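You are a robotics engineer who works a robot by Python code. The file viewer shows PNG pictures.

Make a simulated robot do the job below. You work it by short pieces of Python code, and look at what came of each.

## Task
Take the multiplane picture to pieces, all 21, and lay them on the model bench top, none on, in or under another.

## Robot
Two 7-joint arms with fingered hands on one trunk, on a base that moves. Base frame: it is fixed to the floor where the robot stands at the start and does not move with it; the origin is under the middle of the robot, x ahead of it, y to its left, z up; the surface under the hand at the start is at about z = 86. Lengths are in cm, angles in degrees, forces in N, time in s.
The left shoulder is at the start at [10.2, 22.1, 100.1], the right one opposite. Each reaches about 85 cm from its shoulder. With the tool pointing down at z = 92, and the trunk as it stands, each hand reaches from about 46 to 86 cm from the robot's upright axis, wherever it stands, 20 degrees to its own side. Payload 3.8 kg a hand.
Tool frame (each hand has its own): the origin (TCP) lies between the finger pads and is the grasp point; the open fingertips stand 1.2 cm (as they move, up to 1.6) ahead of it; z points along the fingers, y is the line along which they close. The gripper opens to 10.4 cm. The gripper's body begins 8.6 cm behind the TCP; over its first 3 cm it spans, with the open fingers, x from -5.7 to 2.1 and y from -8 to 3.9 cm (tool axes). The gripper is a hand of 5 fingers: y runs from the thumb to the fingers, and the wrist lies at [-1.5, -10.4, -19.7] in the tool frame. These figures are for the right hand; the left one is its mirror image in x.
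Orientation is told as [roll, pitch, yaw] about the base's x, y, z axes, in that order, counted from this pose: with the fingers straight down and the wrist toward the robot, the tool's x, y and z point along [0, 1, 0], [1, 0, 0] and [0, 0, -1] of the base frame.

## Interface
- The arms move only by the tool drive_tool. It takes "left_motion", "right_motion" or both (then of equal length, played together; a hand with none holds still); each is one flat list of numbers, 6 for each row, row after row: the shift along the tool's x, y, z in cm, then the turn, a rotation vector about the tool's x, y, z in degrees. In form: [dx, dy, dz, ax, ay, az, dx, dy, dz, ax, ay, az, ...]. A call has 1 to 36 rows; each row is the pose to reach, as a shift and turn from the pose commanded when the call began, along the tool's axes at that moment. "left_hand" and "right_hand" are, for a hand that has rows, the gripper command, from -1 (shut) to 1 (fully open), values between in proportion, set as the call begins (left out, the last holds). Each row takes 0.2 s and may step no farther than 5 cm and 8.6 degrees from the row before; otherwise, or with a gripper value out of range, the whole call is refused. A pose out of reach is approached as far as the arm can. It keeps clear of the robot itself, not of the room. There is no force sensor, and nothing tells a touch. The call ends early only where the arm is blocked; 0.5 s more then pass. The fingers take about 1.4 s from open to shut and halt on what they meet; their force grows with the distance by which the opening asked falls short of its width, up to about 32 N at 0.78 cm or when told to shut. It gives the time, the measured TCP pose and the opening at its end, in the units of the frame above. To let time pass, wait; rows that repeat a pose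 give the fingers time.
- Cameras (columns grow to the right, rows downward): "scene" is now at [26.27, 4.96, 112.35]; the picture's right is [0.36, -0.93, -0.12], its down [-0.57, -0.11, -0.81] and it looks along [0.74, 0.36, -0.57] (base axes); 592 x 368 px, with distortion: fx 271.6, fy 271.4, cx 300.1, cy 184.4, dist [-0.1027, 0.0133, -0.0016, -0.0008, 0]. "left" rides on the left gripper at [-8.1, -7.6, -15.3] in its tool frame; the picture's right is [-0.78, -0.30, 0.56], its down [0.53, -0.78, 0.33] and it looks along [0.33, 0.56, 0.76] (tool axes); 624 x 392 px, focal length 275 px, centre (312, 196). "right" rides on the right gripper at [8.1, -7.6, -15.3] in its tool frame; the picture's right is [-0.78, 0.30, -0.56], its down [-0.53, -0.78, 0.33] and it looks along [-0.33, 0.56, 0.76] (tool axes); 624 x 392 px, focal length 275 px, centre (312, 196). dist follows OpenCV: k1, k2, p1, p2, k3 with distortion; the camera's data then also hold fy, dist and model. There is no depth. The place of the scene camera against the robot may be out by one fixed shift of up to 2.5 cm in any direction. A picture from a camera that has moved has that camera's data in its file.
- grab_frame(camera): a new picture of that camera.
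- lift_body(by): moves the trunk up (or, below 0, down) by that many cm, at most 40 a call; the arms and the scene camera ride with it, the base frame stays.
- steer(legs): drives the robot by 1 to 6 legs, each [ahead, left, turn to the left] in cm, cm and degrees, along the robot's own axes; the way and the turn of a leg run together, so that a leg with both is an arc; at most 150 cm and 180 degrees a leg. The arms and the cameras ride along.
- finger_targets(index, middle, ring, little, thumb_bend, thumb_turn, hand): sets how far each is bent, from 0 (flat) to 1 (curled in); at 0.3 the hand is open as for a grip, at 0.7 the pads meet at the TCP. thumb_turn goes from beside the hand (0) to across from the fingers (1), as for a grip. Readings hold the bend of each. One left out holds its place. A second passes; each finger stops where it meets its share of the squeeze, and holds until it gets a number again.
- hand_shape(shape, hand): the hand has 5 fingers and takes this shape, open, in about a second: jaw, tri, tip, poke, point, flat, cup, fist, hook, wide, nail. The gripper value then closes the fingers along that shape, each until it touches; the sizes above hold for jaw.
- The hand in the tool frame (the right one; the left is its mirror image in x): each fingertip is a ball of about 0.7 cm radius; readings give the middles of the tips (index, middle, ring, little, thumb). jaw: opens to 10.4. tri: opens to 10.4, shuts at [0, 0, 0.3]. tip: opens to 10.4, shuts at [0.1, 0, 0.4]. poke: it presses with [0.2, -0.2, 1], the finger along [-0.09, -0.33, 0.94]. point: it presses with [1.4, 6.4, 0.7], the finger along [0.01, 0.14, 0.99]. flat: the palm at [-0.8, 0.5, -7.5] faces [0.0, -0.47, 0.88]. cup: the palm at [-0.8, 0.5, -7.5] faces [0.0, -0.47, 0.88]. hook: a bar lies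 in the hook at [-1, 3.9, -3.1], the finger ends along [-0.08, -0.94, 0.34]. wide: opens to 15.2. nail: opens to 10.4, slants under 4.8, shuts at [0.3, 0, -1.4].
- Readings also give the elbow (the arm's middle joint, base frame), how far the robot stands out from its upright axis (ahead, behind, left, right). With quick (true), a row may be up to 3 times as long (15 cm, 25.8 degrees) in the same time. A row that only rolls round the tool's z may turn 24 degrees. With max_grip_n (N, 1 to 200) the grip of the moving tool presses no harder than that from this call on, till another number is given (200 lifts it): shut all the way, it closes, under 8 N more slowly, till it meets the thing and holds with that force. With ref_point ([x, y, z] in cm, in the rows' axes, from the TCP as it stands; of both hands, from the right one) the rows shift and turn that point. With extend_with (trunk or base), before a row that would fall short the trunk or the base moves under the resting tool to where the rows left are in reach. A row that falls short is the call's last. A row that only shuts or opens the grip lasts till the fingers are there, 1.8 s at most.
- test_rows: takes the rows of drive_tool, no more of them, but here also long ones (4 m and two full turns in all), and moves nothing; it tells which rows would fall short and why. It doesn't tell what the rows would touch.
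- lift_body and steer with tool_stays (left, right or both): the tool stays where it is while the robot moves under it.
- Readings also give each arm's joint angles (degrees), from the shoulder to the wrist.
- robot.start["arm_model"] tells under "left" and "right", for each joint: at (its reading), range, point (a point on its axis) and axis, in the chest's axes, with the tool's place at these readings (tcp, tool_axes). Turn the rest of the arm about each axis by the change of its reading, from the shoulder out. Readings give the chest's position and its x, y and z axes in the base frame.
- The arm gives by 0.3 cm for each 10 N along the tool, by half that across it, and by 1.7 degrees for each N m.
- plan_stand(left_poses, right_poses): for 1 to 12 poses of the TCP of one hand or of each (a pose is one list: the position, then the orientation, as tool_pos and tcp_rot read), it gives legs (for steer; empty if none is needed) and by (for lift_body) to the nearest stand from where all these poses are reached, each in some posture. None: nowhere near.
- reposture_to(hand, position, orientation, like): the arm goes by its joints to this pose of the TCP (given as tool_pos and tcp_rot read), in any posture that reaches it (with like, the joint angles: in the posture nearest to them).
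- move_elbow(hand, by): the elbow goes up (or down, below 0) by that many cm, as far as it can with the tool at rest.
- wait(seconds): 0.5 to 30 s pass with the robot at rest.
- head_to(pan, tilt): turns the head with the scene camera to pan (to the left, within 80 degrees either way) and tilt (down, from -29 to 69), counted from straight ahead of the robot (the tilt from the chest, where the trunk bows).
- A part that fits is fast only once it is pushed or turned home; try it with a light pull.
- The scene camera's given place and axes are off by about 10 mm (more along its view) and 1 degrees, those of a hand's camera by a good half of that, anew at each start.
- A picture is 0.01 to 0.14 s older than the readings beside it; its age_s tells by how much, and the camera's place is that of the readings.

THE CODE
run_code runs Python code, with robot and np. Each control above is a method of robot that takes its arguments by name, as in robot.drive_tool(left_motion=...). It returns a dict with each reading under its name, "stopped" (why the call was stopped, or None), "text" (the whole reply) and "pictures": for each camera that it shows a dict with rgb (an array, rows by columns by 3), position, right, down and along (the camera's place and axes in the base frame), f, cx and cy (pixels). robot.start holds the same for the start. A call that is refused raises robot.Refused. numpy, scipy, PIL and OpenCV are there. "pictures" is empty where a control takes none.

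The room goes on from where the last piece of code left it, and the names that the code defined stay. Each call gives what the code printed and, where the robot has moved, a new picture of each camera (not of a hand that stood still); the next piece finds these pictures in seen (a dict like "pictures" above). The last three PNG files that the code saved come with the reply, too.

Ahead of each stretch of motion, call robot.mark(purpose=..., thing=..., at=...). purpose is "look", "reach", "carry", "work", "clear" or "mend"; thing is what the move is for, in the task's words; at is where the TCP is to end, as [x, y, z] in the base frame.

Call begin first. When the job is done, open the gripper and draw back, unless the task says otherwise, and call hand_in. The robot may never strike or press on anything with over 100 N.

Request:
begin()

```text
The code runs in /workdir/runs/start0.
time: 0.0
left_tool_pos: [52.74, 28.21, 122.01]
left_tcp_rot: [0.1, 0.1, 0.0]
left_opening: 10.36
left_shape: jaw
left_bend: [0.3, 0.3, 0.3, 0.3, 0.3, 0.97]
left_fingertips: [[-0.61, 5.76, 0.26], [1.01, 5.86, 0.39], [2.82, 5.99, -0.06], [4.31, 5.7, -1.85], [-0.01, -5.88, 0.25]]
left_joint angles: [143.5, 44.3, -61.5, 74.0, 80.2, -115.2, 27.1]
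left_elbow: [28.12, 40.74, 114.43]
right_tool_pos: [47.96, -13.02, 121.91]
right_tcp_rot: [0.0, 0.0, 0.1]
right_opening: 10.35
right_shape: jaw
right_bend: [0.3, 0.3, 0.3, 0.3, 0.3, 0.97]
right_fingertips: [[0.59, 5.83, 0.28], [-1.19, 5.88, 0.36], [-2.84, 5.85, 0.0], [-4.23, 5.61, -1.85], [0.0, -5.82, 0.23]]
right_joint angles: [149.4, 32.9, -66.9, 83.4, -89.9, 115.2, -128.9]
right_elbow: [29.48, -35.74, 117.67]
trunk travel left (down, up): [-10.0, 35.6]
robot x, y, heading: [0.06, 0.07, 0.2]
stands out: [60.4, 31.6, 48.1, 43.4]
chest position: [6.37, -0.02, 101.43]
chest axes: [[0.9459, 0.0, -0.3246], [0.0, 1.0, 0.0], [0.3246, 0.0, 0.9459]]
head pan, tilt: [22.1, 17.4]
at 0 s; pictures: scene, right, left
```

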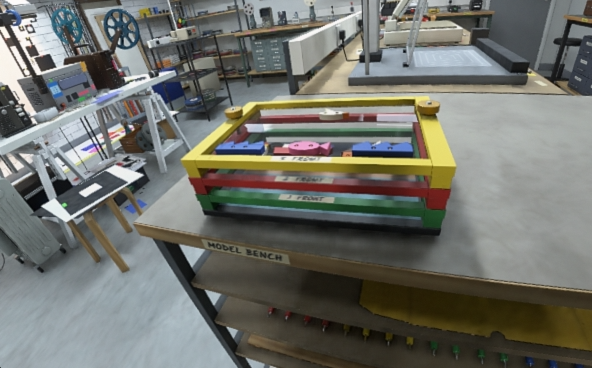

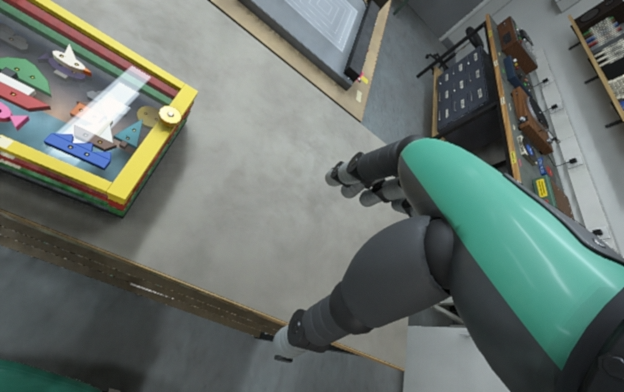

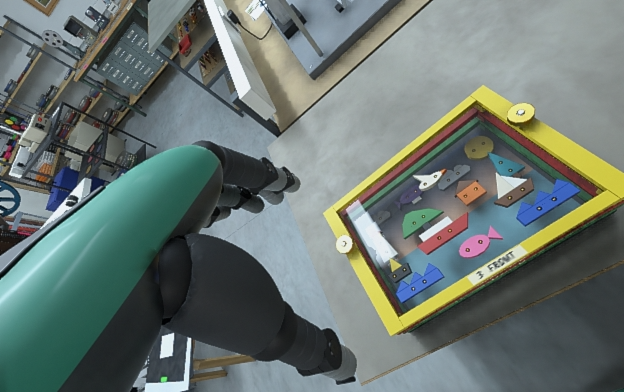

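```python
import numpy as np, cv2, os
from PIL import Image
print(robot.start.keys())
for k,v in robot.start['pictures'].items():
    print(k,{a:(b if a!='rgb' else b.shape) for a,b in v.items()})
print(robot.start['arm_model'])
print(os.listdir('.'))
def crop(p,box,s,name):
    im=Image.fromarray(p['rgb']).crop(box)
    im=im.resize((im.width*s,im.height*s),Image.BICUBIC); im.save(name)
P=robot.start['pictures']
crop(P['scene'],(160,70,480,270),4,'a.png')
crop(P['left'],(310,70,624,350),4,'b.png')
crop(P['right'],(0,0,240,240),4,'c.png')
```

```text
dict_keys(['stopped', 'text', 'time', 'left_tool_pos', 'left_tcp_rot', 'left_opening', 'left_shape', 'left_bend', 'left_fingertips', 'left_joint angles', 'left_elbow', 'right_tool_pos', 'right_tcp_rot', 'right_opening', 'right_shape', 'right_bend', 'right_fingertips', 'right_joint angles', 'right_elbow', 'trunk travel left (down, up)', 'robot x, y, heading', 'stands out', 'chest position', 'chest axes', 'head pan, tilt', 'pictures', 'arm_model'])
scene {'position': array([ 26.27,   4.96, 112.35]), 'right': array([ 0.3564, -0.9263, -0.1223]), 'down': array([-0.5712, -0.1124, -0.8131]), 'along': array([ 0.7394,  0.3596, -0.5692]), 'f': 271.6, 'cx': 300.1, 'cy': 184.4, 'fy': 271.4, 'dist': array([-0.1027,  0.0133, -0.0016, -0.0008,  0.    ]), 'model': 'radial', 'age_s': 0.086, 'rgb': (368, 592, 3)}
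right {'position': array([ 40.4 ,  -4.75, 137.08]), 'right': array([ 0.2957, -0.7764,  0.5565]), 'down': array([-0.7765, -0.5347, -0.3333]), 'along': array([ 0.5563, -0.3336, -0.761 ]), 'f': 275.1, 'cx': 312.0, 'cy': 196.0, 'age_s': 0.112, 'rgb': (392, 624, 3)}
left {'position': array([ 45.13,  19.96, 137.39]), 'right': array([-0.2978, -0.7763, -0.5557]), 'down': array([-0.7765,  0.5356, -0.3319]), 'along': array([ 0.5552,  0.3326, -0.7622]), 'f': 275.1, 'cx': 312.0, 'cy': 196.0, 'age_s': 0.091, 'rgb': (392, 624, 3)}
{'left': {'at': [143.49, 44.26, -61.47, 73.95, 80.21, -115.17, 27.07], 'range': [[-66.0, 170.0], [-23.0, 147.0], [-147.0, 147.0], [2.0, 144.0], [-164.0, 164.0], [-115.0, 115.0], [-172.0, 172.0]], 'point': [[3.96, 15.2, 0.02], [3.96, 22.11, 0.02], [7.69, 28.22, 5.06], [16.34, 40.62, 19.13], [18.6, 38.8, 29.64], [20.82, 29.61, 49.84], [25.37, 29.61, 46.76]], 'axis': [[0.0, -1.0, 0.0], [-0.804, 0.0, 0.5947], [-0.4259, -0.6979, -0.5758], [0.9046, -0.342, -0.2545], [-0.0991, 0.4119, -0.9058], [-0.2549, -0.8905, -0.377], [-0.8284, 0.0, 0.5601]], 'slides': [False, False, False, False, False, False, False], 'tcp': [37.1, 28.11, 34.57], 'tool_axes': [[0.0, 1.0, 0.0], [0.9459, 0.0, 0.3245], [0.3245, 0.0, -0.9459]]}, 'right': {'at': [149.41, 32.86, -66.89, 83.36, -89.87, 115.16, -128.86], 'range': [[-66.0, 170.0], [-23.0, 147.0], [-147.0, 147.0], [2.0, 144.0], [-164.0, 164.0], [-115.0, 115.0], [-172.0, 172.0]], 'point': [[3.96, -15.21, 0.02], [3.96, -22.11, 0.02], [7.7, -26.87, 6.35], [16.18, -35.67, 23.0], [17.11, -30.14, 32.35], [16.34, -14.42, 48.15], [20.9, -14.42, 45.07]], 'axis': [[0.0, -1.0, 0.0], [0.861, 0.0, -0.5085], [0.4272, -0.5426, 0.7233], [-0.9002, -0.3297, 0.2844], [-0.0342, 0.7047, 0.7087], [-0.4361, 0.6275, -0.6451], [0.8285, 0.0001, -0.56]], 'slides':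 [False, False, False, False, False, False, False], 'tcp': [32.63, -12.92, 32.89], 'tool_axes': [[0.0, 1.0, 0.0001], [0.9458, 0.0, 0.3246], [0.3246, 0.0001, -0.9458]]}}
['now.json', '.link', '.new', '.mark', '.shown', 'printed.txt', 'pics']
at 0 s; pictures: a.png, b.png, c.png
```

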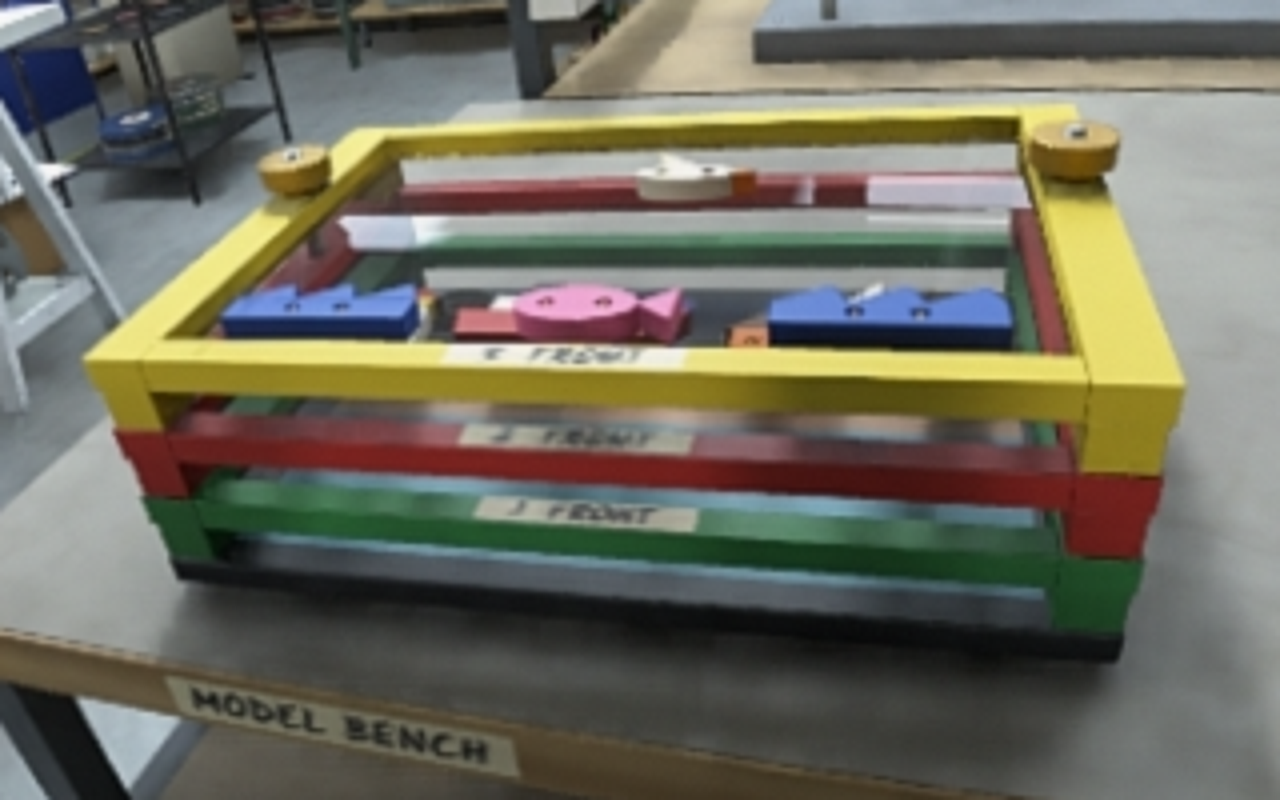

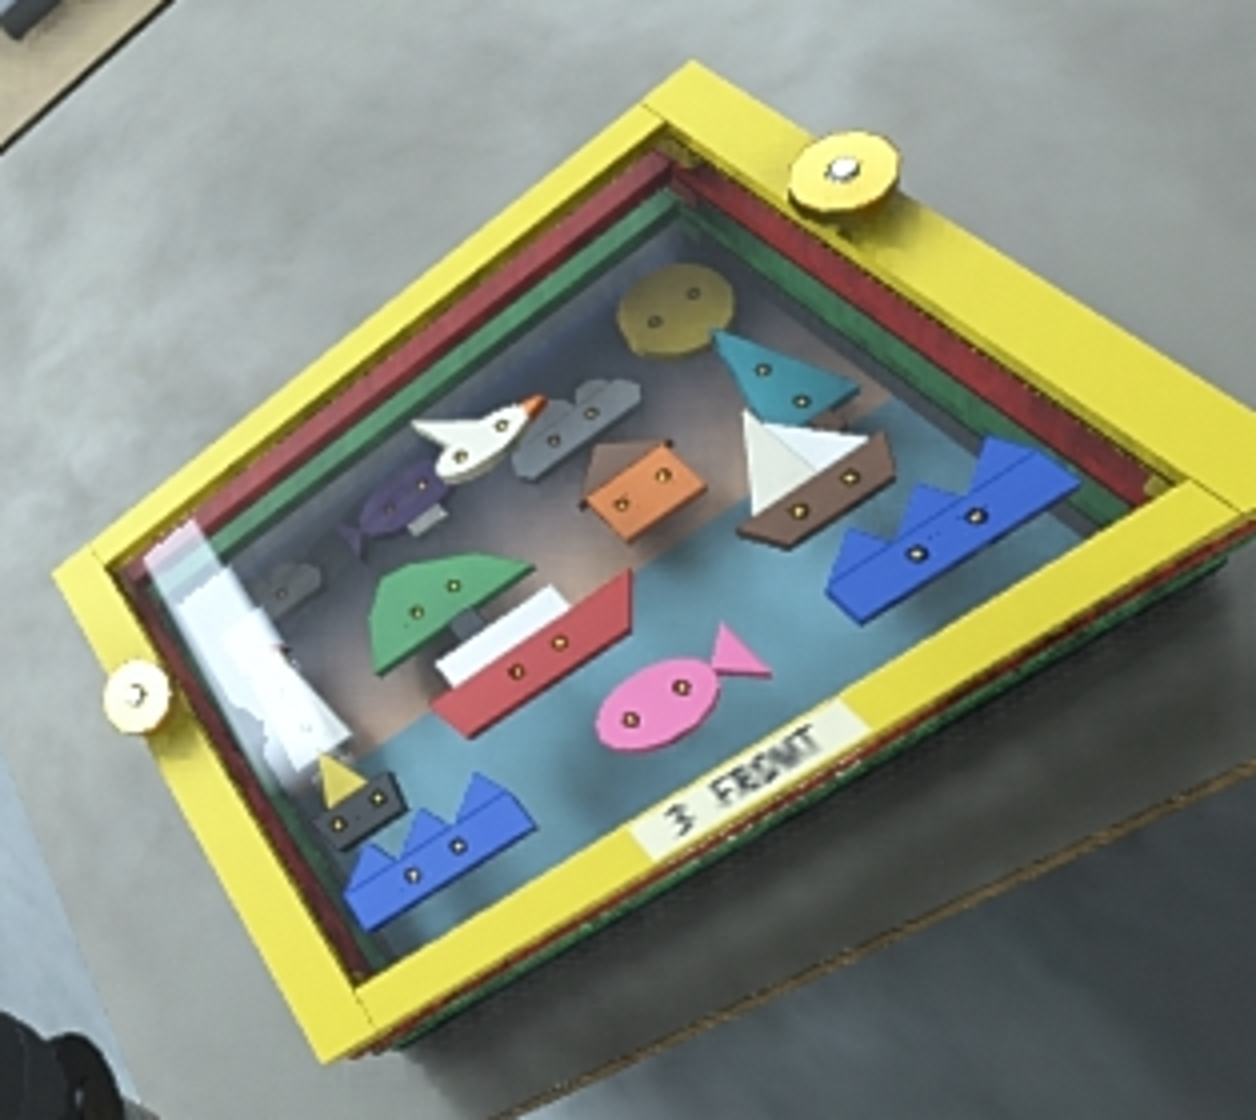

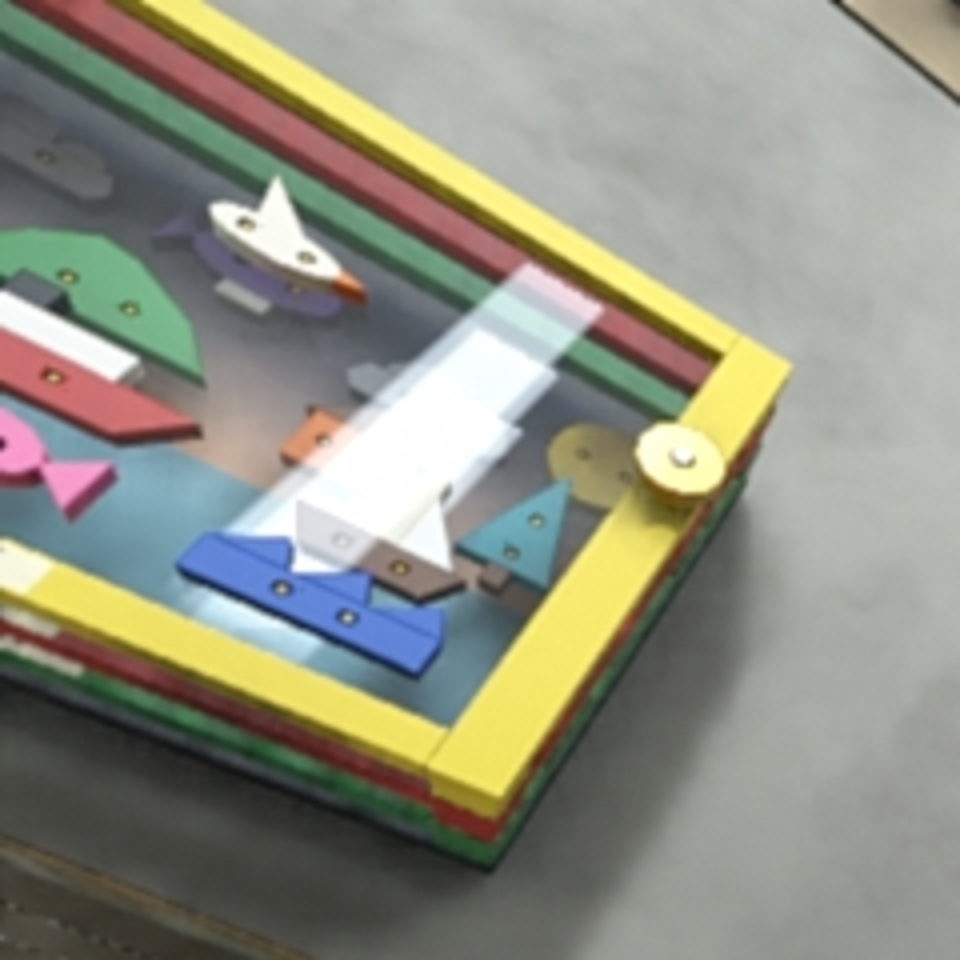

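```python
from scipy.spatial.transform import Rotation as Rot
from scipy.optimize import least_squares
np.set_printoptions(precision=2,suppress=True,linewidth=150)
def camR(p): return np.stack([p['right'],p['down'],p['along']],1)
def camK(p): return np.array([[p['f'],0,p['cx']],[0,p.get('fy',p['f']),p['cy']],[0,0,1.]])
def ray(p,uv):
    uv=np.array(uv,float)
    if 'dist' in p:
        q=cv2.undistortPointsIter(uv.reshape(1,1,2),camK(p),np.array(p['dist'],float),None,None,(3,50,1e-9)).ravel()
    else: q=(uv-[p['cx'],p['cy']])/p['f']
    d=camR(p)@np.array([q[0],q[1],1.]); return np.array(p['position'],float),d/np.linalg.norm(d)
def proj(p,X):
    X=np.atleast_2d(np.array(X,float)); c=(X-p['position'])@camR(p)
    x=c[:,0]/c[:,2]; y=c[:,1]/c[:,2]
    if 'dist' in p:
        k1,k2,p1,p2,k3=p['dist']; r2=x*x+y*y; g=1+k1*r2+k2*r2*r2+k3*r2**3
        x,y=x*g+2*p1*x*y+p2*(r2+2*x*x), y*g+p1*(r2+2*y*y)+2*p2*x*y
    return np.stack([x*p['f']+p['cx'],y*p.get('fy',p['f'])+p['cy']],1)
def onz(p,uv,z):
    o,d=ray(p,uv); return o+d*(z-o[2])/d[2]
def tri(obs):
    A=np.zeros((3,3));b=np.zeros(3);rs=[ray(p,uv) for p,uv in obs]
    for o,d in rs:
        M=np.eye(3)-np.outer(d,d);A+=M;b+=M@o
    X=np.linalg.solve(A,b)
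    return X,[round(float(np.linalg.norm(np.cross(X-o,d))),2) for o,d in rs]
S,L,R=P['scene'],P['left'],P['right']
def u(box,s,x,y): return (box[0]+x/s-0.5,box[1]+y/s-0.5)
s=lambda x,y:(S,u((160,70),4,x,y)); l=lambda x,y:(L,u((310,70),4,x,y)); r=lambda x,y:(R,u((0,0),4,x,y))
pts={'FL':[s(85,357),l(327,1064)],'FR':[s(1186,386),r(502,797)],'BL':[s(352,128),l(51,575)],'BR':[s(1075,104),l(693,59),r(791,366)],
'nutR':[s(1077,130),l(843,168),r(682,457)],'nutL':[s(291,152),l(137,692)],
'birdh1':[l(460,457),r(246,222)],'birdh2':[l(502,426),r(306,257)],'waveR1':[l(917,553),r(282,588),s(855,311)],'waveR2':[l(976,516),r(347,617),s(920,312)],
'sail2':[l(849,477),r(400,567)],'sail1':[l(799,511),r(342,539)],'tree1':[l(763,370),r(536,520)],'tree2':[l(801,401),r(511,552)],'sun1':[l(655,321),r(583,454)],'hill1':[l(417,612),r(68,276)],'hill2':[l(454,585),r(128,308)],'steam2':[l(559,642),r(53,376)],'house1':[l(622,504),r(323,439)],'air2':[l(422,484),r(297,288)],'cloudL2':[l(282,594),r(45,156)],
'baseFR':[s(1120,660),r(492,872)]}
for k,v in pts.items(): print(k,*tri(v))
for uv in [(133,225),(300,263),(590,297),(290,95),(575,95),(210,130)]: print(uv,onz(S,uv,86))
for uv in [(0,210),(280,325),(406,372),(408,160),(360,120),(210,0)]: print('R',uv,onz(R,uv,86))
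for uv in [(362,383),(624,258),(267,147),(280,135),(440,0)]: print('L',uv,onz(L,uv,86))
```

```text
FL [48.45 33.55 96.88] [0.73, 0.73]
FR [52.12  0.98 97.46] [0.85, 0.85]
BL [70.69 36.28 96.74] [0.9, 0.9]
BR [74.    3.79 96.92] [1.22, 0.85, 0.47]
nutR [65.88  3.99 98.62] [1.19, 0.87, 0.49]
nutL [62.74 34.02 98.53] [0.77, 0.77]
birdh1 [65.48 19.49 96.03] [0.45, 0.45]
birdh2 [65.6  17.63 96.12] [0.42, 0.42]
waveR1 [54.7   9.86 96.98] [0.91, 0.49, 1.06]
waveR2 [54.86  8.06 97.02] [0.9, 0.53, 1.09]
sail2 [58.54  9.68 93.68] [0.45, 0.45]
sail1 [58.34 11.49 93.66] [0.48, 0.48]
tree1 [64.52  8.61 90.72] [0.41, 0.41]
tree2 [62.7   8.42 90.76] [0.42, 0.42]
sun1 [69.73  9.79 88.52] [0.37, 0.37]
hill1 [63.19 24.45 90.1 ] [0.52, 0.52]
hill2 [63.31 22.56 90.26] [0.47, 0.47]
steam2 [58.33 20.32 93.3 ] [0.51, 0.51]
house1 [62.69 15.47 90.64] [0.47, 0.47]
air2 [69.29 21.47 87.76] [0.47, 0.47]
cloudL2 [68.24 29.76 87.58] [0.51, 0.51]
baseFR [52.25  1.04 87.88] [0.98, 0.98]
(133, 225) [44.22 44.87 86.  ]
(300, 263) [44.95 15.64 86.  ]
(590, 297) [ 47.59 -15.14  86.  ]
(290, 95) [108.33  43.63  86.  ]
(575, 95) [114.54 -38.32  86.  ]
(210, 130) [79.67 55.36 86.  ]
R (0, 210) [46.98 14.09 86.  ]
R (280, 325) [ 48.61 -30.45  86.  ]
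R (406, 372) [ 50.86 -66.05  86.  ]
R (408, 160) [114.71 -56.94  86.  ]
R (360, 120) [113.86 -33.46  86.  ]
R (210, 0) [110.38  18.71  86.  ]
L (362, 383) [43.87 46.18 86.  ]
L (624, 258) [46.62  5.   86.  ]
L (267, 147) [107.44  50.53  86.  ]
L (280, 135) [107.89  45.01  86.  ]
L (440, 0) [108.68  -6.92  86.  ]
at 0 s; pictures: none, as the robot has not moved
```

```python
R0=np.array([[0,1,0],[1,0,0],[0,0,-1.]]).T
def rpy2R(rpy): return Rot.from_euler('xyz',rpy,degrees=True).as_matrix()@R0
def R2rpy(Rm): return Rot.from_matrix(Rm@R0.T).as_euler('xyz',degrees=True)
ST=robot.start
def meas(h,st=None):
    st=st or ST
    return np.array(st[h+'_tool_pos'],float),rpy2R(st[h+'_tcp_rot'])
CMD={h:meas(h) for h in('left','right')}
def rows_of(h,poses):
    p0,Rm=CMD[h]; out=[]
    for p,Q in poses:
        out+=list(Rm.T@(np.array(p)-p0))+list(Rot.from_matrix(Rm.T@Q).as_rotvec(degrees=True))
    return [float(round(x,4)) for x in out]
for h,n in(('right',[65.9,4,98]),('left',[62.7,34,98])):
    for sg in(1,-1):
        ps=[(n,rpy2R([0,0,sg*a])) for a in range(0,170,15)]
        t=robot.test_rows(**{h+'_motion':rows_of(h,ps)})
        print(h,sg,t['text'])
print(robot.plan_stand(left_poses=[[62.7,34,98,0,0,a] for a in(-60,0,60)],right_poses=[[65.9,4,98,0,0,a] for a in(-60,0,60)]))
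print(robot.plan_stand(left_poses=[[95,34,90,0,0,-90]],right_poses=[[97,4,90,0,0,90]]))
```

```text
right 1 right hand would fall short: row 5, 6, 7, 8, 9, 10, 11, 12 (row 5: joint 7 at its end (1 is at the shoulder); short by 0.0 cm and 16.0 degrees; no clear posture reaches the last pose from here; it does with the base 20.0 cm ahead and 0.0 to the left; with extend_with the robot looks for a place from which the rows are in reach)
right fingertips at the last pose, as now bent (base frame): [[60.2, 5.0, 97.7], [60.5, 6.7, 97.6], [61.0, 8.3, 98.0], [61.6, 9.7, 99.9], [71.6, 2.5, 97.8]]
right -1 right hand would fall short: row 6, 7, 8, 9, 10, 11, 12 (row 6: joint 2 at its end (1 is at the shoulder); short by 0.2 cm and 16.0 degrees; no clear posture reaches the last pose from here; it does with the base 20.0 cm ahead and 0.0 to the left; with extend_with the robot looks for a place from which the rows are in reach)
right fingertips at the last pose, as now bent (base frame): [[60.5, 2.0, 97.7], [60.0, 3.6, 97.6], [59.5, 5.3, 98.0], [59.3, 6.8, 99.9], [71.6, 5.6, 97.8]]
left 1 left hand would fall short: row 10, 11, 12 (row 10: joint 3, 6 at its end (1 is at the shoulder); short by 0.2 cm and 9.0 degrees; no clear posture reaches the last pose from here; it does with the base 10.0 cm ahead and 0.0 to the left; it does with the tool turned by [-8.0, -29.0, 0.0] degrees about the base axes; with extend_with the robot looks for a place from which the rows are in reach)
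left fingertips at the last pose, as now bent (base frame): [[57.3, 35.9, 97.7], [56.8, 34.3, 97.6], [56.2, 32.7, 98.0], [56.1, 31.2, 99.9], [68.4, 32.3, 97.9]]
left -1 left hand would fall short: row 8, 9, 10, 11, 12 (row 8: joint 6 at its end (1 is at the shoulder); short by 0.0 cm and 7.0 degrees; no clear posture reaches the last pose from here; it does with the base 20.0 cm ahead and 0.0 to the left; it does with the tool turned by [8.0, -29.0, 0.0] degrees about the base axes; with extend_with the robot looks for a place from which the rows are in reach)
left fingertips at the last pose, as now bent (base frame): [[57.0, 32.9, 97.7], [57.3, 31.3, 97.6], [57.7, 29.6, 98.0], [58.4, 28.2, 100.0], [68.4, 35.4, 97.9]]
{'stopped': None, 'text': 'legs: [[15.0, 7.5, 0.0]]\nby: 0.0', 'legs': [[15.0, 7.5, 0.0]], 'by': 0.0, 'pictures': {}}
{'stopped': None, 'text': 'legs: None\nby: None', 'legs': None, 'by': None, 'pictures': {}}
at 0 s; pictures: scene
```

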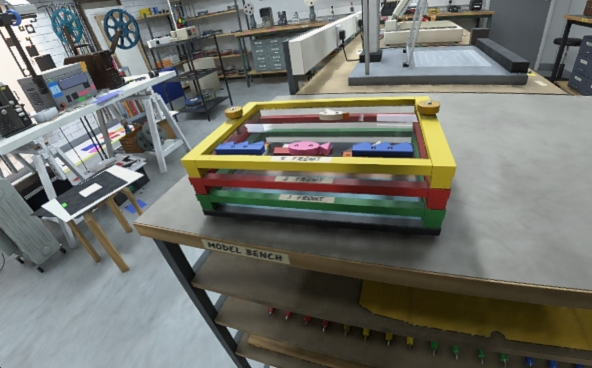

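```python
AM=robot.start['arm_model']
def rodr(a,t):
    K=np.array([[0,-a[2],a[1]],[a[2],0,-a[0]],[-a[1],a[0],0]]);return np.eye(3)+np.sin(t)*K+(1-np.cos(t))*K@K
MOD={h:dict(q0=np.array(m['at']),rng=np.array(m['range']),pt=np.array(m['point']),ax=np.array([np.array(a)/np.linalg.norm(a) for a in m['axis']]),tcp=np.array(m['tcp']),R=np.array(m['tool_axes']).T) for h,m in AM.items()}
def fk(h,q,jac=False):
    m=MOD[h];Rm=np.eye(3);t=np.zeros(3);ps=[];axs=[]
    for i in range(7):
        ps.append(Rm@m['pt'][i]+t);axs.append(Rm@m['ax'][i])
        Ri=rodr(m['ax'][i],np.radians(q[i]-m['q0'][i]))
        t=t+Rm@(m['pt'][i]-Ri@m['pt'][i]);Rm=Rm@Ri
    p=Rm@m['tcp']+t;Q=Rm@m['R']
    if jac:
        axs=np.array(axs);ps=np.array(ps)
        return p,Q,np.vstack([np.cross(axs,p-ps).T,axs.T*20]),ps
    return p,Q
def chest(st=None):
    st=st or ST; return np.array(st['chest position']),np.array(st['chest axes']).T
def ik(h,p,Q,q,ch,it=60,center=0.0):
    c,C=ch;p=C.T@(np.array(p)-c);Q=C.T@Q;m=MOD[h];q=np.array(q,float);lo,hi=m['rng'].T
    for k in range(it):
        pp,QQ,J,ps=fk(h,q,True)
        e=np.r_[p-pp,20*cv2.Rodrigues(Q@QQ.T)[0].ravel()]
        if np.linalg.norm(e)<0.02 and (center==0 or k>8):break
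        free=np.ones(7)
        for _ in range(3):
            Jw=J*free
            Ji=Jw.T@np.linalg.inv(Jw@Jw.T+1.0*np.eye(6))
            dq=np.degrees(Ji@e)
            if center and k<it-15:
                x=(q-(lo+hi)/2)/((hi-lo)/2)
                dq+=(np.eye(7)-Ji@Jw)@(-center*x**5*free)*free
            bad=((q<=lo+1e-6)&(dq<0))|((q>=hi-1e-6)&(dq>0))
            if not bad.any():break
            free[bad]=0
        dq*=min(1,20/(np.abs(dq).max()+1e-9));q=np.clip(q+dq,lo,hi)
    pp,QQ,J,ps=fk(h,q,True)
    e=np.r_[p-pp,20*cv2.Rodrigues(Q@QQ.T)[0].ravel()]
    return q,np.linalg.norm(e),ps@C.T+c
def yawrange(h,p,ch,q0=None,tilt=(0,0)):
    q0=MOD[h]['q0'] if q0 is None else q0
    qs,e,ps=ik(h,p,rpy2R([*tilt,0]),q0,ch,center=10)
    if e>0.2: return None
    out=[]
    for sg in(-1,1):
        q=qs;a=0
        while abs(a)<200:
            q2,e,_=ik(h,p,rpy2R([*tilt,a+sg*10]),q,ch,it=30,center=10)
            if e>0.2:break
            q=q2;a+=sg*10
        out.append(a)
    return out,np.round(qs),np.round(ps[3])
def mkch(z,pitch,x=None):
    return np.array([6.37 if x is None else x,0,z]),Rot.from_euler('y',pitch,degrees=True).as_matrix()
import time;t0=time.time()
for z,pi in((101.4,19),(115,10),(125,0),(137,0),(125,19),(137,19)):
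    print('chest',z,pi)
    for x in(40,50,60,70,80):
        print('  ',x,yawrange('right',[x,-16,95],mkch(z,pi,x=pi/3)))
print(time.time()-t0)
```

```text
chest 101.4 19
   40 ([-200, 50], array([ 129.,   68.,  -73.,  144.,  -93.,   96., -105.]), array([ 22., -48., 106.]))
   50 ([-200, 40], array([ 124.,   60.,  -78.,  127., -103.,   90., -115.]), array([ 26., -46., 105.]))
   60 ([-120, 30], array([ 123.,   50.,  -82.,  106., -107.,   84., -125.]), array([ 30., -43., 105.]))
   70 ([-90, 20], array([ 122.,   37.,  -85.,   79., -107.,   77., -137.]), array([ 35., -37., 106.]))
   80 ([-20, 0], array([ 123.,   12.,  -90.,   30.,  -98.,   68., -160.]), array([ 38., -25., 107.]))
chest 115 10
   40 None
   50 ([-200, 40], array([ 102.,   62.,  -91.,  128., -124.,   76., -109.]), array([ 24., -46., 115.]))
   60 ([-140, 30], array([ 102.,   50.,  -92.,  105., -120.,   69., -119.]), array([ 28., -43., 115.]))
   70 ([-80, 20], array([ 102.,   35.,  -92.,   76., -114.,   62., -132.]), array([ 33., -37., 115.]))
   80 ([-10, 0], array([ 100.,    2.,  -90.,   11.,  -97.,   54., -168.]), array([ 37., -20., 114.]))
chest 125 0
   40 ([-200, 50], array([  82.,   66., -105.,  138., -146.,   71.,  -95.]), array([ 18., -48., 122.]))
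   50 ([-200, 40], array([  85.,   56., -102.,  118., -137.,   64., -104.]), array([ 23., -45., 123.]))
   60 ([-110, 30], array([  85.,   44., -100.,   93., -128.,   56., -115.]), array([ 27., -40., 123.]))
   70 ([-60, 20], array([  84.,   27.,  -98.,   60., -115.,   49., -134.]), array([ 31., -33., 122.]))
   80 None
chest 137 0
   40 ([-200, 60], array([  82.,   54., -125.,  124., -164.,   61.,  -77.]), array([ 23., -44., 133.]))
   50 ([-200, 40], array([  73.,   49., -108.,  106., -153.,   54.,  -94.]), array([ 24., -42., 130.]))
   60 ([-90, 30], array([  74.,   37., -105.,   81., -139.,   45., -108.]), array([ 28., -37., 129.]))
   70 ([-40, 10], array([  73.,   17., -102.,   42., -116.,   35., -136.]), array([ 31., -28., 128.]))
   80 None
chest 125 19
   40 None
   50 ([-200, 50], array([  97.,   63.,  -95.,  131., -141.,   71., -102.]), array([ 26., -47., 120.]))
   60 ([-200, 40], array([ 100.,   52.,  -94.,  109., -134.,   64., -111.]), array([ 30., -43., 120.]))
   70 ([-90, 30], array([ 101.,   39.,  -94.,   83., -125.,   57., -124.]), array([ 34., -38., 120.]))
   80 ([-30, 10], array([ 101.,   17.,  -91.,   40., -111.,   49., -148.]), array([ 39., -28., 120.]))
chest 137 19
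   40 None
   50 ([-200, 50], array([  85.,   57., -102.,  119., -159.,   62.,  -93.]), array([ 27., -45., 128.]))
   60 ([-140, 40], array([  88.,   47.,  -99.,   99., -148.,   53., -104.]), array([ 31., -41., 127.]))
   70 ([-80, 20], array([  91.,   33.,  -98.,   71., -134.,   44., -119.]), array([ 35., -35., 127.]))
   80 None
3.4109692573547363
at 0 s; pictures: none, as the robot has not moved
```

```python
for z,pi in((101.4,19),(115,10),(125,0),(125,19),(137,0)):
    print('chest',z,pi)
    for x in(40,45,50,55,60,70,78):
        print('  ',x,yawrange('left',[x,16,95],mkch(z,pi,x=pi/3)))
```

```text
chest 101.4 19
   40 ([-200, 110], array([127.,  68., -71., 144.,  87., -96.,  75.]), array([ 23.,  48., 105.]))
   45 ([-200, 130], array([119.,  64., -69., 136.,  80., -96.,  70.]), array([ 25.,  47., 104.]))
   50 ([-200, 140], array([118.,  60., -72., 127.,  75., -93.,  65.]), array([ 27.,  46., 104.]))
   55 ([-170, 140], array([117.,  55., -73., 117.,  72., -91.,  59.]), array([ 29.,  44., 104.]))
   60 ([-140, 120], array([116.,  49., -74., 105.,  70., -88.,  54.]), array([ 31.,  42., 104.]))
   70 ([-80, 90], array([115.,  36., -75.,  79.,  67., -82.,  41.]), array([ 35.,  37., 104.]))
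   78 ([-30, 40], array([117.,  19., -74.,  46.,  66., -75.,  26.]), array([ 38.,  29., 105.]))
chest 115 10
   40 None
   45 ([-200, 120], array([ 94.,  66., -83., 138.,  54., -82.,  74.]), array([ 22.,  48., 113.]))
   50 ([-200, 130], array([ 94.,  61., -83., 128.,  55., -79.,  69.]), array([ 24.,  46., 113.]))
   55 ([-200, 140], array([ 94.,  56., -82., 117.,  55., -76.,  64.]), array([ 26.,  45., 113.]))
   60 ([-140, 140], array([ 94.,  50., -82., 105.,  56., -73.,  58.]), array([ 28.,  43., 113.]))
   70 ([-70, 80], array([ 95.,  35., -81.,  76.,  59., -67.,  45.]), array([ 33.,  36., 112.]))
   78 ([-30, 30], array([ 96.,  16., -79.,  38.,  65., -60.,  26.]), array([ 36.,  27., 113.]))
chest 125 0
   40 ([-200, 90], array([ 73.,  66., -95., 138.,  33., -73.,  82.]), array([ 18.,  48., 121.]))
   45 ([-200, 100], array([ 75.,  62., -94., 128.,  37., -70.,  77.]), array([ 20.,  46., 121.]))
   50 ([-200, 130], array([ 76.,  56., -92., 118.,  41., -67.,  73.]), array([ 22.,  45., 120.]))
   55 ([-160, 160], array([ 77.,  51., -91., 106.,  45., -63.,  67.]), array([ 24.,  43., 120.]))
   60 ([-110, 110], array([ 77.,  44., -90.,  93.,  48., -60.,  61.]), array([ 26.,  40., 120.]))
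   70 ([-50, 60], array([ 78.,  27., -87.,  60.,  58., -53.,  43.]), array([ 31.,  33., 119.]))
   78 None
chest 125 19
   40 None
   45 ([-200, 90], array([ 86.,  68., -87., 141.,  34., -77.,  80.]), array([ 23.,  48., 118.]))
   50 ([-200, 110], array([ 88.,  63., -86., 131.,  37., -74.,  75.]), array([ 25.,  47., 118.]))
   55 ([-200, 130], array([ 89.,  58., -84., 121.,  41., -71.,  70.]), array([ 27.,  45., 118.]))
   60 ([-200, 140], array([ 90.,  52., -83., 109.,  43., -68.,  65.]), array([ 29.,  43., 118.]))
   70 ([-90, 90], array([ 93.,  38., -81.,  83.,  49., -61.,  52.]), array([ 34.,  38., 117.]))
   78 ([-40, 50], array([ 95.,  23., -80.,  52.,  56., -54.,  36.]), array([ 37.,  31., 118.]))
chest 137 0
   40 ([-200, 100], array([  60.,   59., -102.,  125.,   14.,  -64.,   90.]), array([ 19.,  46., 128.]))
   45 ([-200, 110], array([  63.,   55., -100.,  116.,   20.,  -60.,   86.]), array([ 21.,  44., 128.]))
   50 ([-200, 130], array([ 65.,  50., -98., 106.,  26., -56.,  80.]), array([ 23.,  43., 128.]))
   55 ([-120, 120], array([ 66.,  45., -96.,  94.,  32., -52.,  74.]), array([ 25.,  41., 127.]))
   60 ([-90, 90], array([ 67.,  38., -94.,  81.,  38., -48.,  67.]), array([ 27.,  38., 127.]))
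   70 ([-30, 40], array([ 68.,  18., -90.,  42.,  56., -39.,  41.]), array([ 31.,  28., 126.]))
   78 None
at 0 s; pictures: none, as the robot has not moved
```

```python
LOG=[]
def upd(r,show=True,keys=None):
    global ST
    ST={**ST,**{k:v for k,v in r.items() if k!='pictures'}}
    if r.get('stopped'): print('STOPPED',r['stopped'])
    if show: print(r['text'])
    return r
def resync(hs=('left','right')):
    for h in hs: CMD[h]=meas(h)
robot.mark(purpose='look',thing='multiplane picture and model bench top',at=[52.7,28.2,122])
r=upd(robot.lift_body(by=18,tool_stays='both'))
r=upd(robot.head_to(pan=-8,tilt=35))
resync()
```

```text
time: 3.3
left_tool_pos: [52.9, 28.06, 121.88]
left_tcp_rot: [0.1, 0.2, 0.0]
left_opening: 10.36
left_shape: jaw
left_bend: [0.3, 0.3, 0.3, 0.3, 0.3, 0.97]
left_fingertips: [[-0.61, 5.76, 0.26], [1.01, 5.86, 0.39], [2.82, 5.99, -0.06], [4.31, 5.7, -1.85], [-0.01, -5.88, 0.25]]
left_joint angles: [108.3, 61.1, -70.9, 98.5, 78.8, -90.0, 35.5]
left_elbow: [19.52, 46.53, 124.89]
right_tool_pos: [48.0, -12.93, 121.71]
right_tcp_rot: [0.0, 0.1, 0.1]
right_opening: 10.35
right_shape: jaw
right_bend: [0.3, 0.3, 0.3, 0.3, 0.3, 0.97]
right_fingertips: [[0.59, 5.83, 0.28], [-1.19, 5.88, 0.36], [-2.84, 5.85, 0.0], [-4.23, 5.61, -1.85], [0.0, -5.82, 0.23]]
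right_joint angles: [118.0, 47.3, -80.0, 109.1, -98.9, 92.8, -119.2]
right_elbow: [23.37, -41.66, 129.44]
trunk travel left (down, up): [-28.0, 17.6]
robot x, y, heading: [0.06, 0.07, 0.2]
stands out: [60.5, 31.6, 53.6, 48.5]
chest position: [-0.47, -0.05, 120.61]
chest axes: [[0.9963, 0.0, -0.0855], [0.0, 1.0, 0.0], [0.0855, 0.0, 0.9963]]
head pan, tilt: [22.1, 17.4]
time: 4.6
left_tool_pos: [52.82, 28.21, 122.05]
left_tcp_rot: [0.1, 0.1, 0.0]
left_opening: 10.36
left_shape: jaw
left_bend: [0.3, 0.3, 0.3, 0.3, 0.3, 0.97]
left_fingertips: [[-0.61, 5.76, 0.26], [1.01, 5.86, 0.39], [2.82, 5.99, -0.06], [4.31, 5.7, -1.85], [-0.01, -5.88, 0.25]]
left_joint angles: [108.3, 61.1, -70.8, 98.5, 78.8, -90.0, 35.5]
left_elbow: [19.52, 46.53, 124.89]
right_tool_pos: [48.09, -12.82, 121.79]
right_tcp_rot: [0.0, 0.0, 0.1]
right_opening: 10.35
right_shape: jaw
right_bend: [0.3, 0.3, 0.3, 0.3, 0.3, 0.97]
right_fingertips: [[0.59, 5.83, 0.28], [-1.19, 5.88, 0.36], [-2.84, 5.85, 0.0], [-4.23, 5.61, -1.85], [0.0, -5.82, 0.23]]
right_joint angles: [118.1, 47.2, -80.0, 109.0, -98.9, 92.8, -119.2]
right_elbow: [23.62, -41.55, 129.57]
trunk travel left (down, up): [-28.0, 17.6]
robot x, y, heading: [0.06, 0.07, 0.2]
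stands out: [60.4, 31.6, 53.5, 48.5]
chest position: [-0.52, -0.06, 120.61]
chest axes: [[0.9964, 0.0, -0.0851], [0.0, 1.0, 0.0], [0.0851, 0.0, 0.9964]]
head pan, tilt: [-8.0, 35.0]
at 5 s; pictures: scene
```

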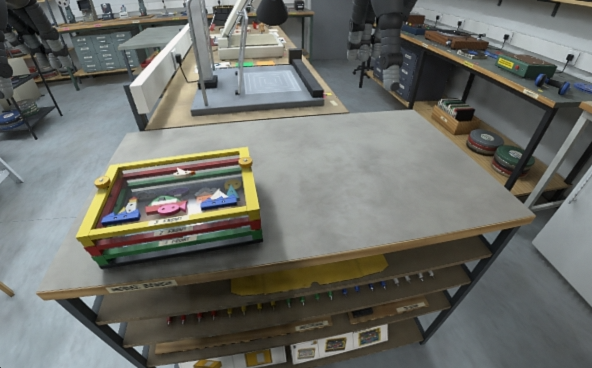

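```python
S2=seen['scene']; print({a:b for a,b in S2.items() if a!='rgb'})
for uv in [(37,293),(535,216),(413,109),(128,133)]: print(onz(S2,uv,86))
crop(S2,(20,90,560,368),2,'a.png')
g=robot.grab_frame(camera='right'); print(g.keys(), g['pictures'].keys())
Image.fromarray(g['pictures']['right']['rgb']).resize((1248,784),Image.BICUBIC).save('b.png')
crop(S2,(60,130,280,280),6,'c.png')
```

```text
{'position': array([ 15.51,  -1.67, 132.22]), 'right': array([-0.14, -0.99,  0.01]), 'down': array([-0.64,  0.08, -0.77]), 'along': array([ 0.76, -0.11, -0.64]), 'f': 271.6, 'cx': 300.1, 'cy': 184.4, 'fy': 271.4, 'dist': array([-0.1 ,  0.01, -0.  , -0.  ,  0.  ]), 'model': 'radial', 'age_s': 0.094}
[44.15 44.81 86.  ]
[ 50.27 -67.7   86.  ]
[113.43 -63.77  86.  ]
[106.51  47.41  86.  ]
dict_keys(['stopped', 'text', 'taken', 'pictures']) dict_keys(['right'])
at 5 s; pictures: a.png, b.png, c.png
```

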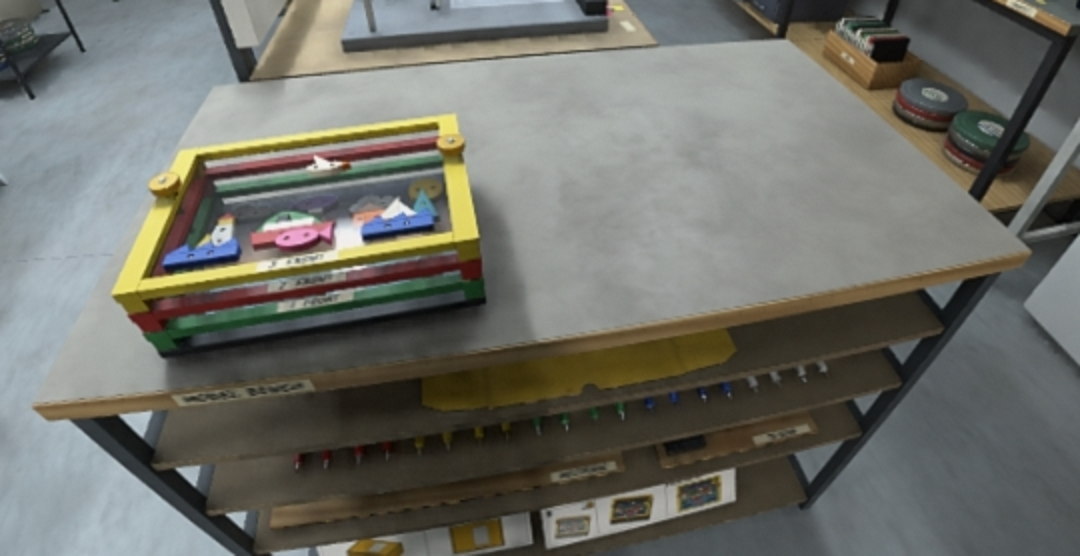

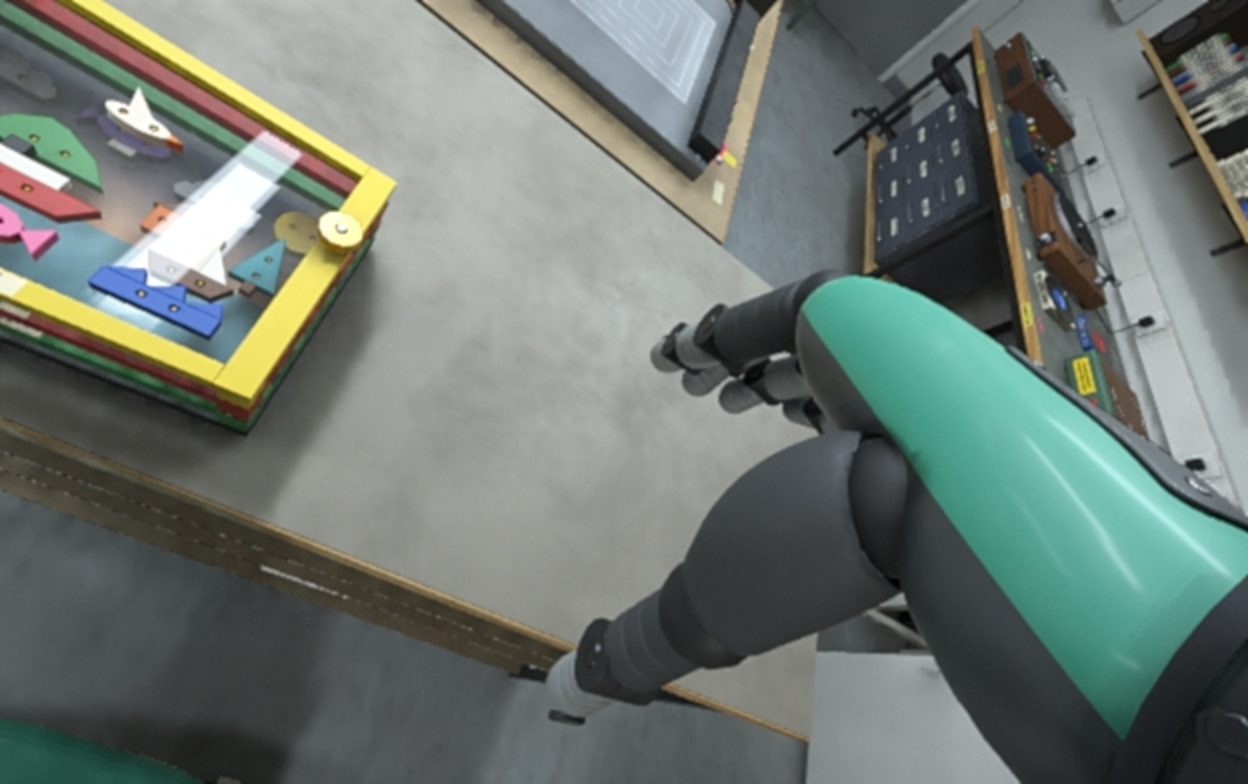

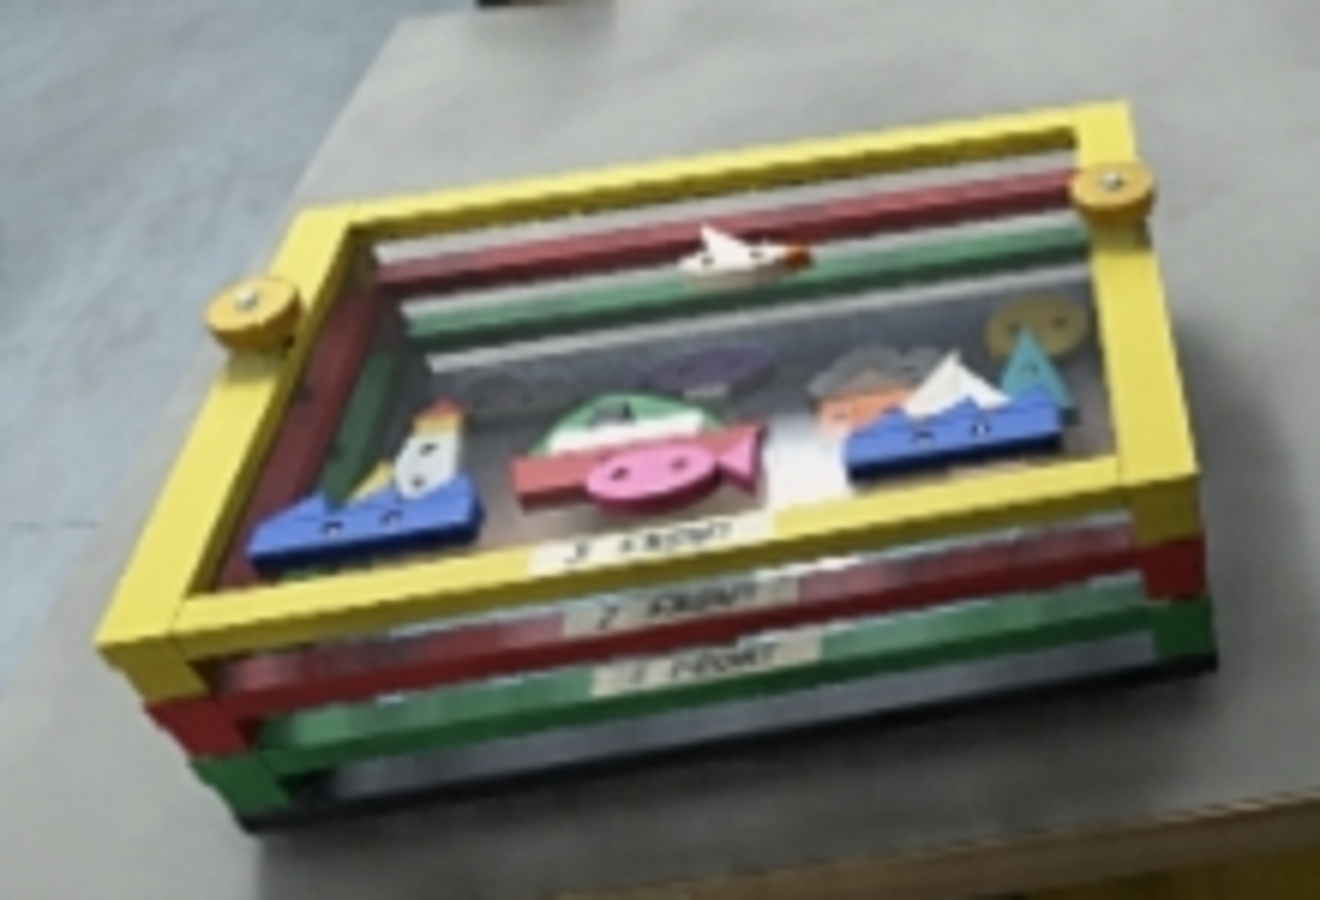

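```python
Rr=g['pictures']['right']
for z in (10,20,30,40): print(z,[onz(Rr,uv,z) for uv in [(0,361),(50,374),(100,390)]])
robot.mark(purpose='look',thing='room between the base and the model bench',at=[48,-12.9,121.8])
r=upd(robot.head_to(pan=10,tilt=62),False)
S3=r['pictures']['scene']
Image.fromarray(S3['rgb']).resize((1480,920),Image.BICUBIC).save('a.png')
```

```text
10 [array([20.48, 13.07, 10.  ]), array([20.81,  0.06, 10.  ]), array([ 20.48, -15.  ,  10.  ])]
20 [array([22.04, 11.67, 20.  ]), array([22.34, -0.31, 20.  ]), array([ 22.03, -14.19,  20.  ])]
30 [array([23.59, 10.28, 30.  ]), array([23.87, -0.68, 30.  ]), array([ 23.59, -13.37,  30.  ])]
40 [array([25.15,  8.88, 40.  ]), array([25.4 , -1.05, 40.  ]), array([ 25.15, -12.56,  40.  ])]
Traceback (most recent call last):
  File "code8", line 6, in <module>
    S3=r['pictures']['scene']
       ~~~~~~~~~~~~~^^^^^^^^^
KeyError: 'scene'
at 6 s; pictures: scene
```

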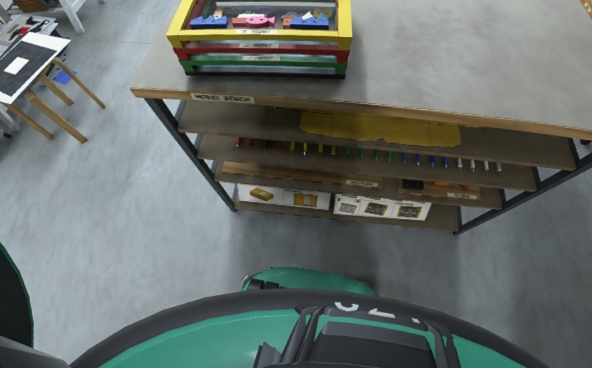

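```python
S3=seen['scene']
for uv in [(234,212),(456,234)]: print('leg',onz(S3,uv,0))
for uv in [(131,89),(585,128)]: print('top',onz(S3,uv,86))
for z in (15,25,35): print(z,[onz(S3,uv,z) for uv in [(280,267),(330,273),(360,280),(245,278)]])
crop(S3,(200,100,520,240),4,'a.png')
crop(S3,(150,0,380,100),6,'b.png')
```

```text
leg [44.98 42.54  0.  ]
leg [ 51.79 -66.86   0.  ]
top [44.56 44.32 86.  ]
top [ 51.23 -51.11  86.  ]
15 [array([21.66, 13.19, 15.  ]), array([22.75, -7.01, 15.  ]), array([ 21.97, -19.19,  15.  ]), array([14.88, 26.16, 15.  ])]
25 [array([20.75, 12.15, 25.  ]), array([21.74, -6.26, 25.  ]), array([ 21.03, -17.36,  25.  ]), array([14.56, 23.97, 25.  ])]
35 [array([19.83, 11.11, 35.  ]), array([20.73, -5.51, 35.  ]), array([ 20.08, -15.53,  35.  ]), array([14.25, 21.77, 35.  ])]
at 6 s; pictures: a.png, b.png
```

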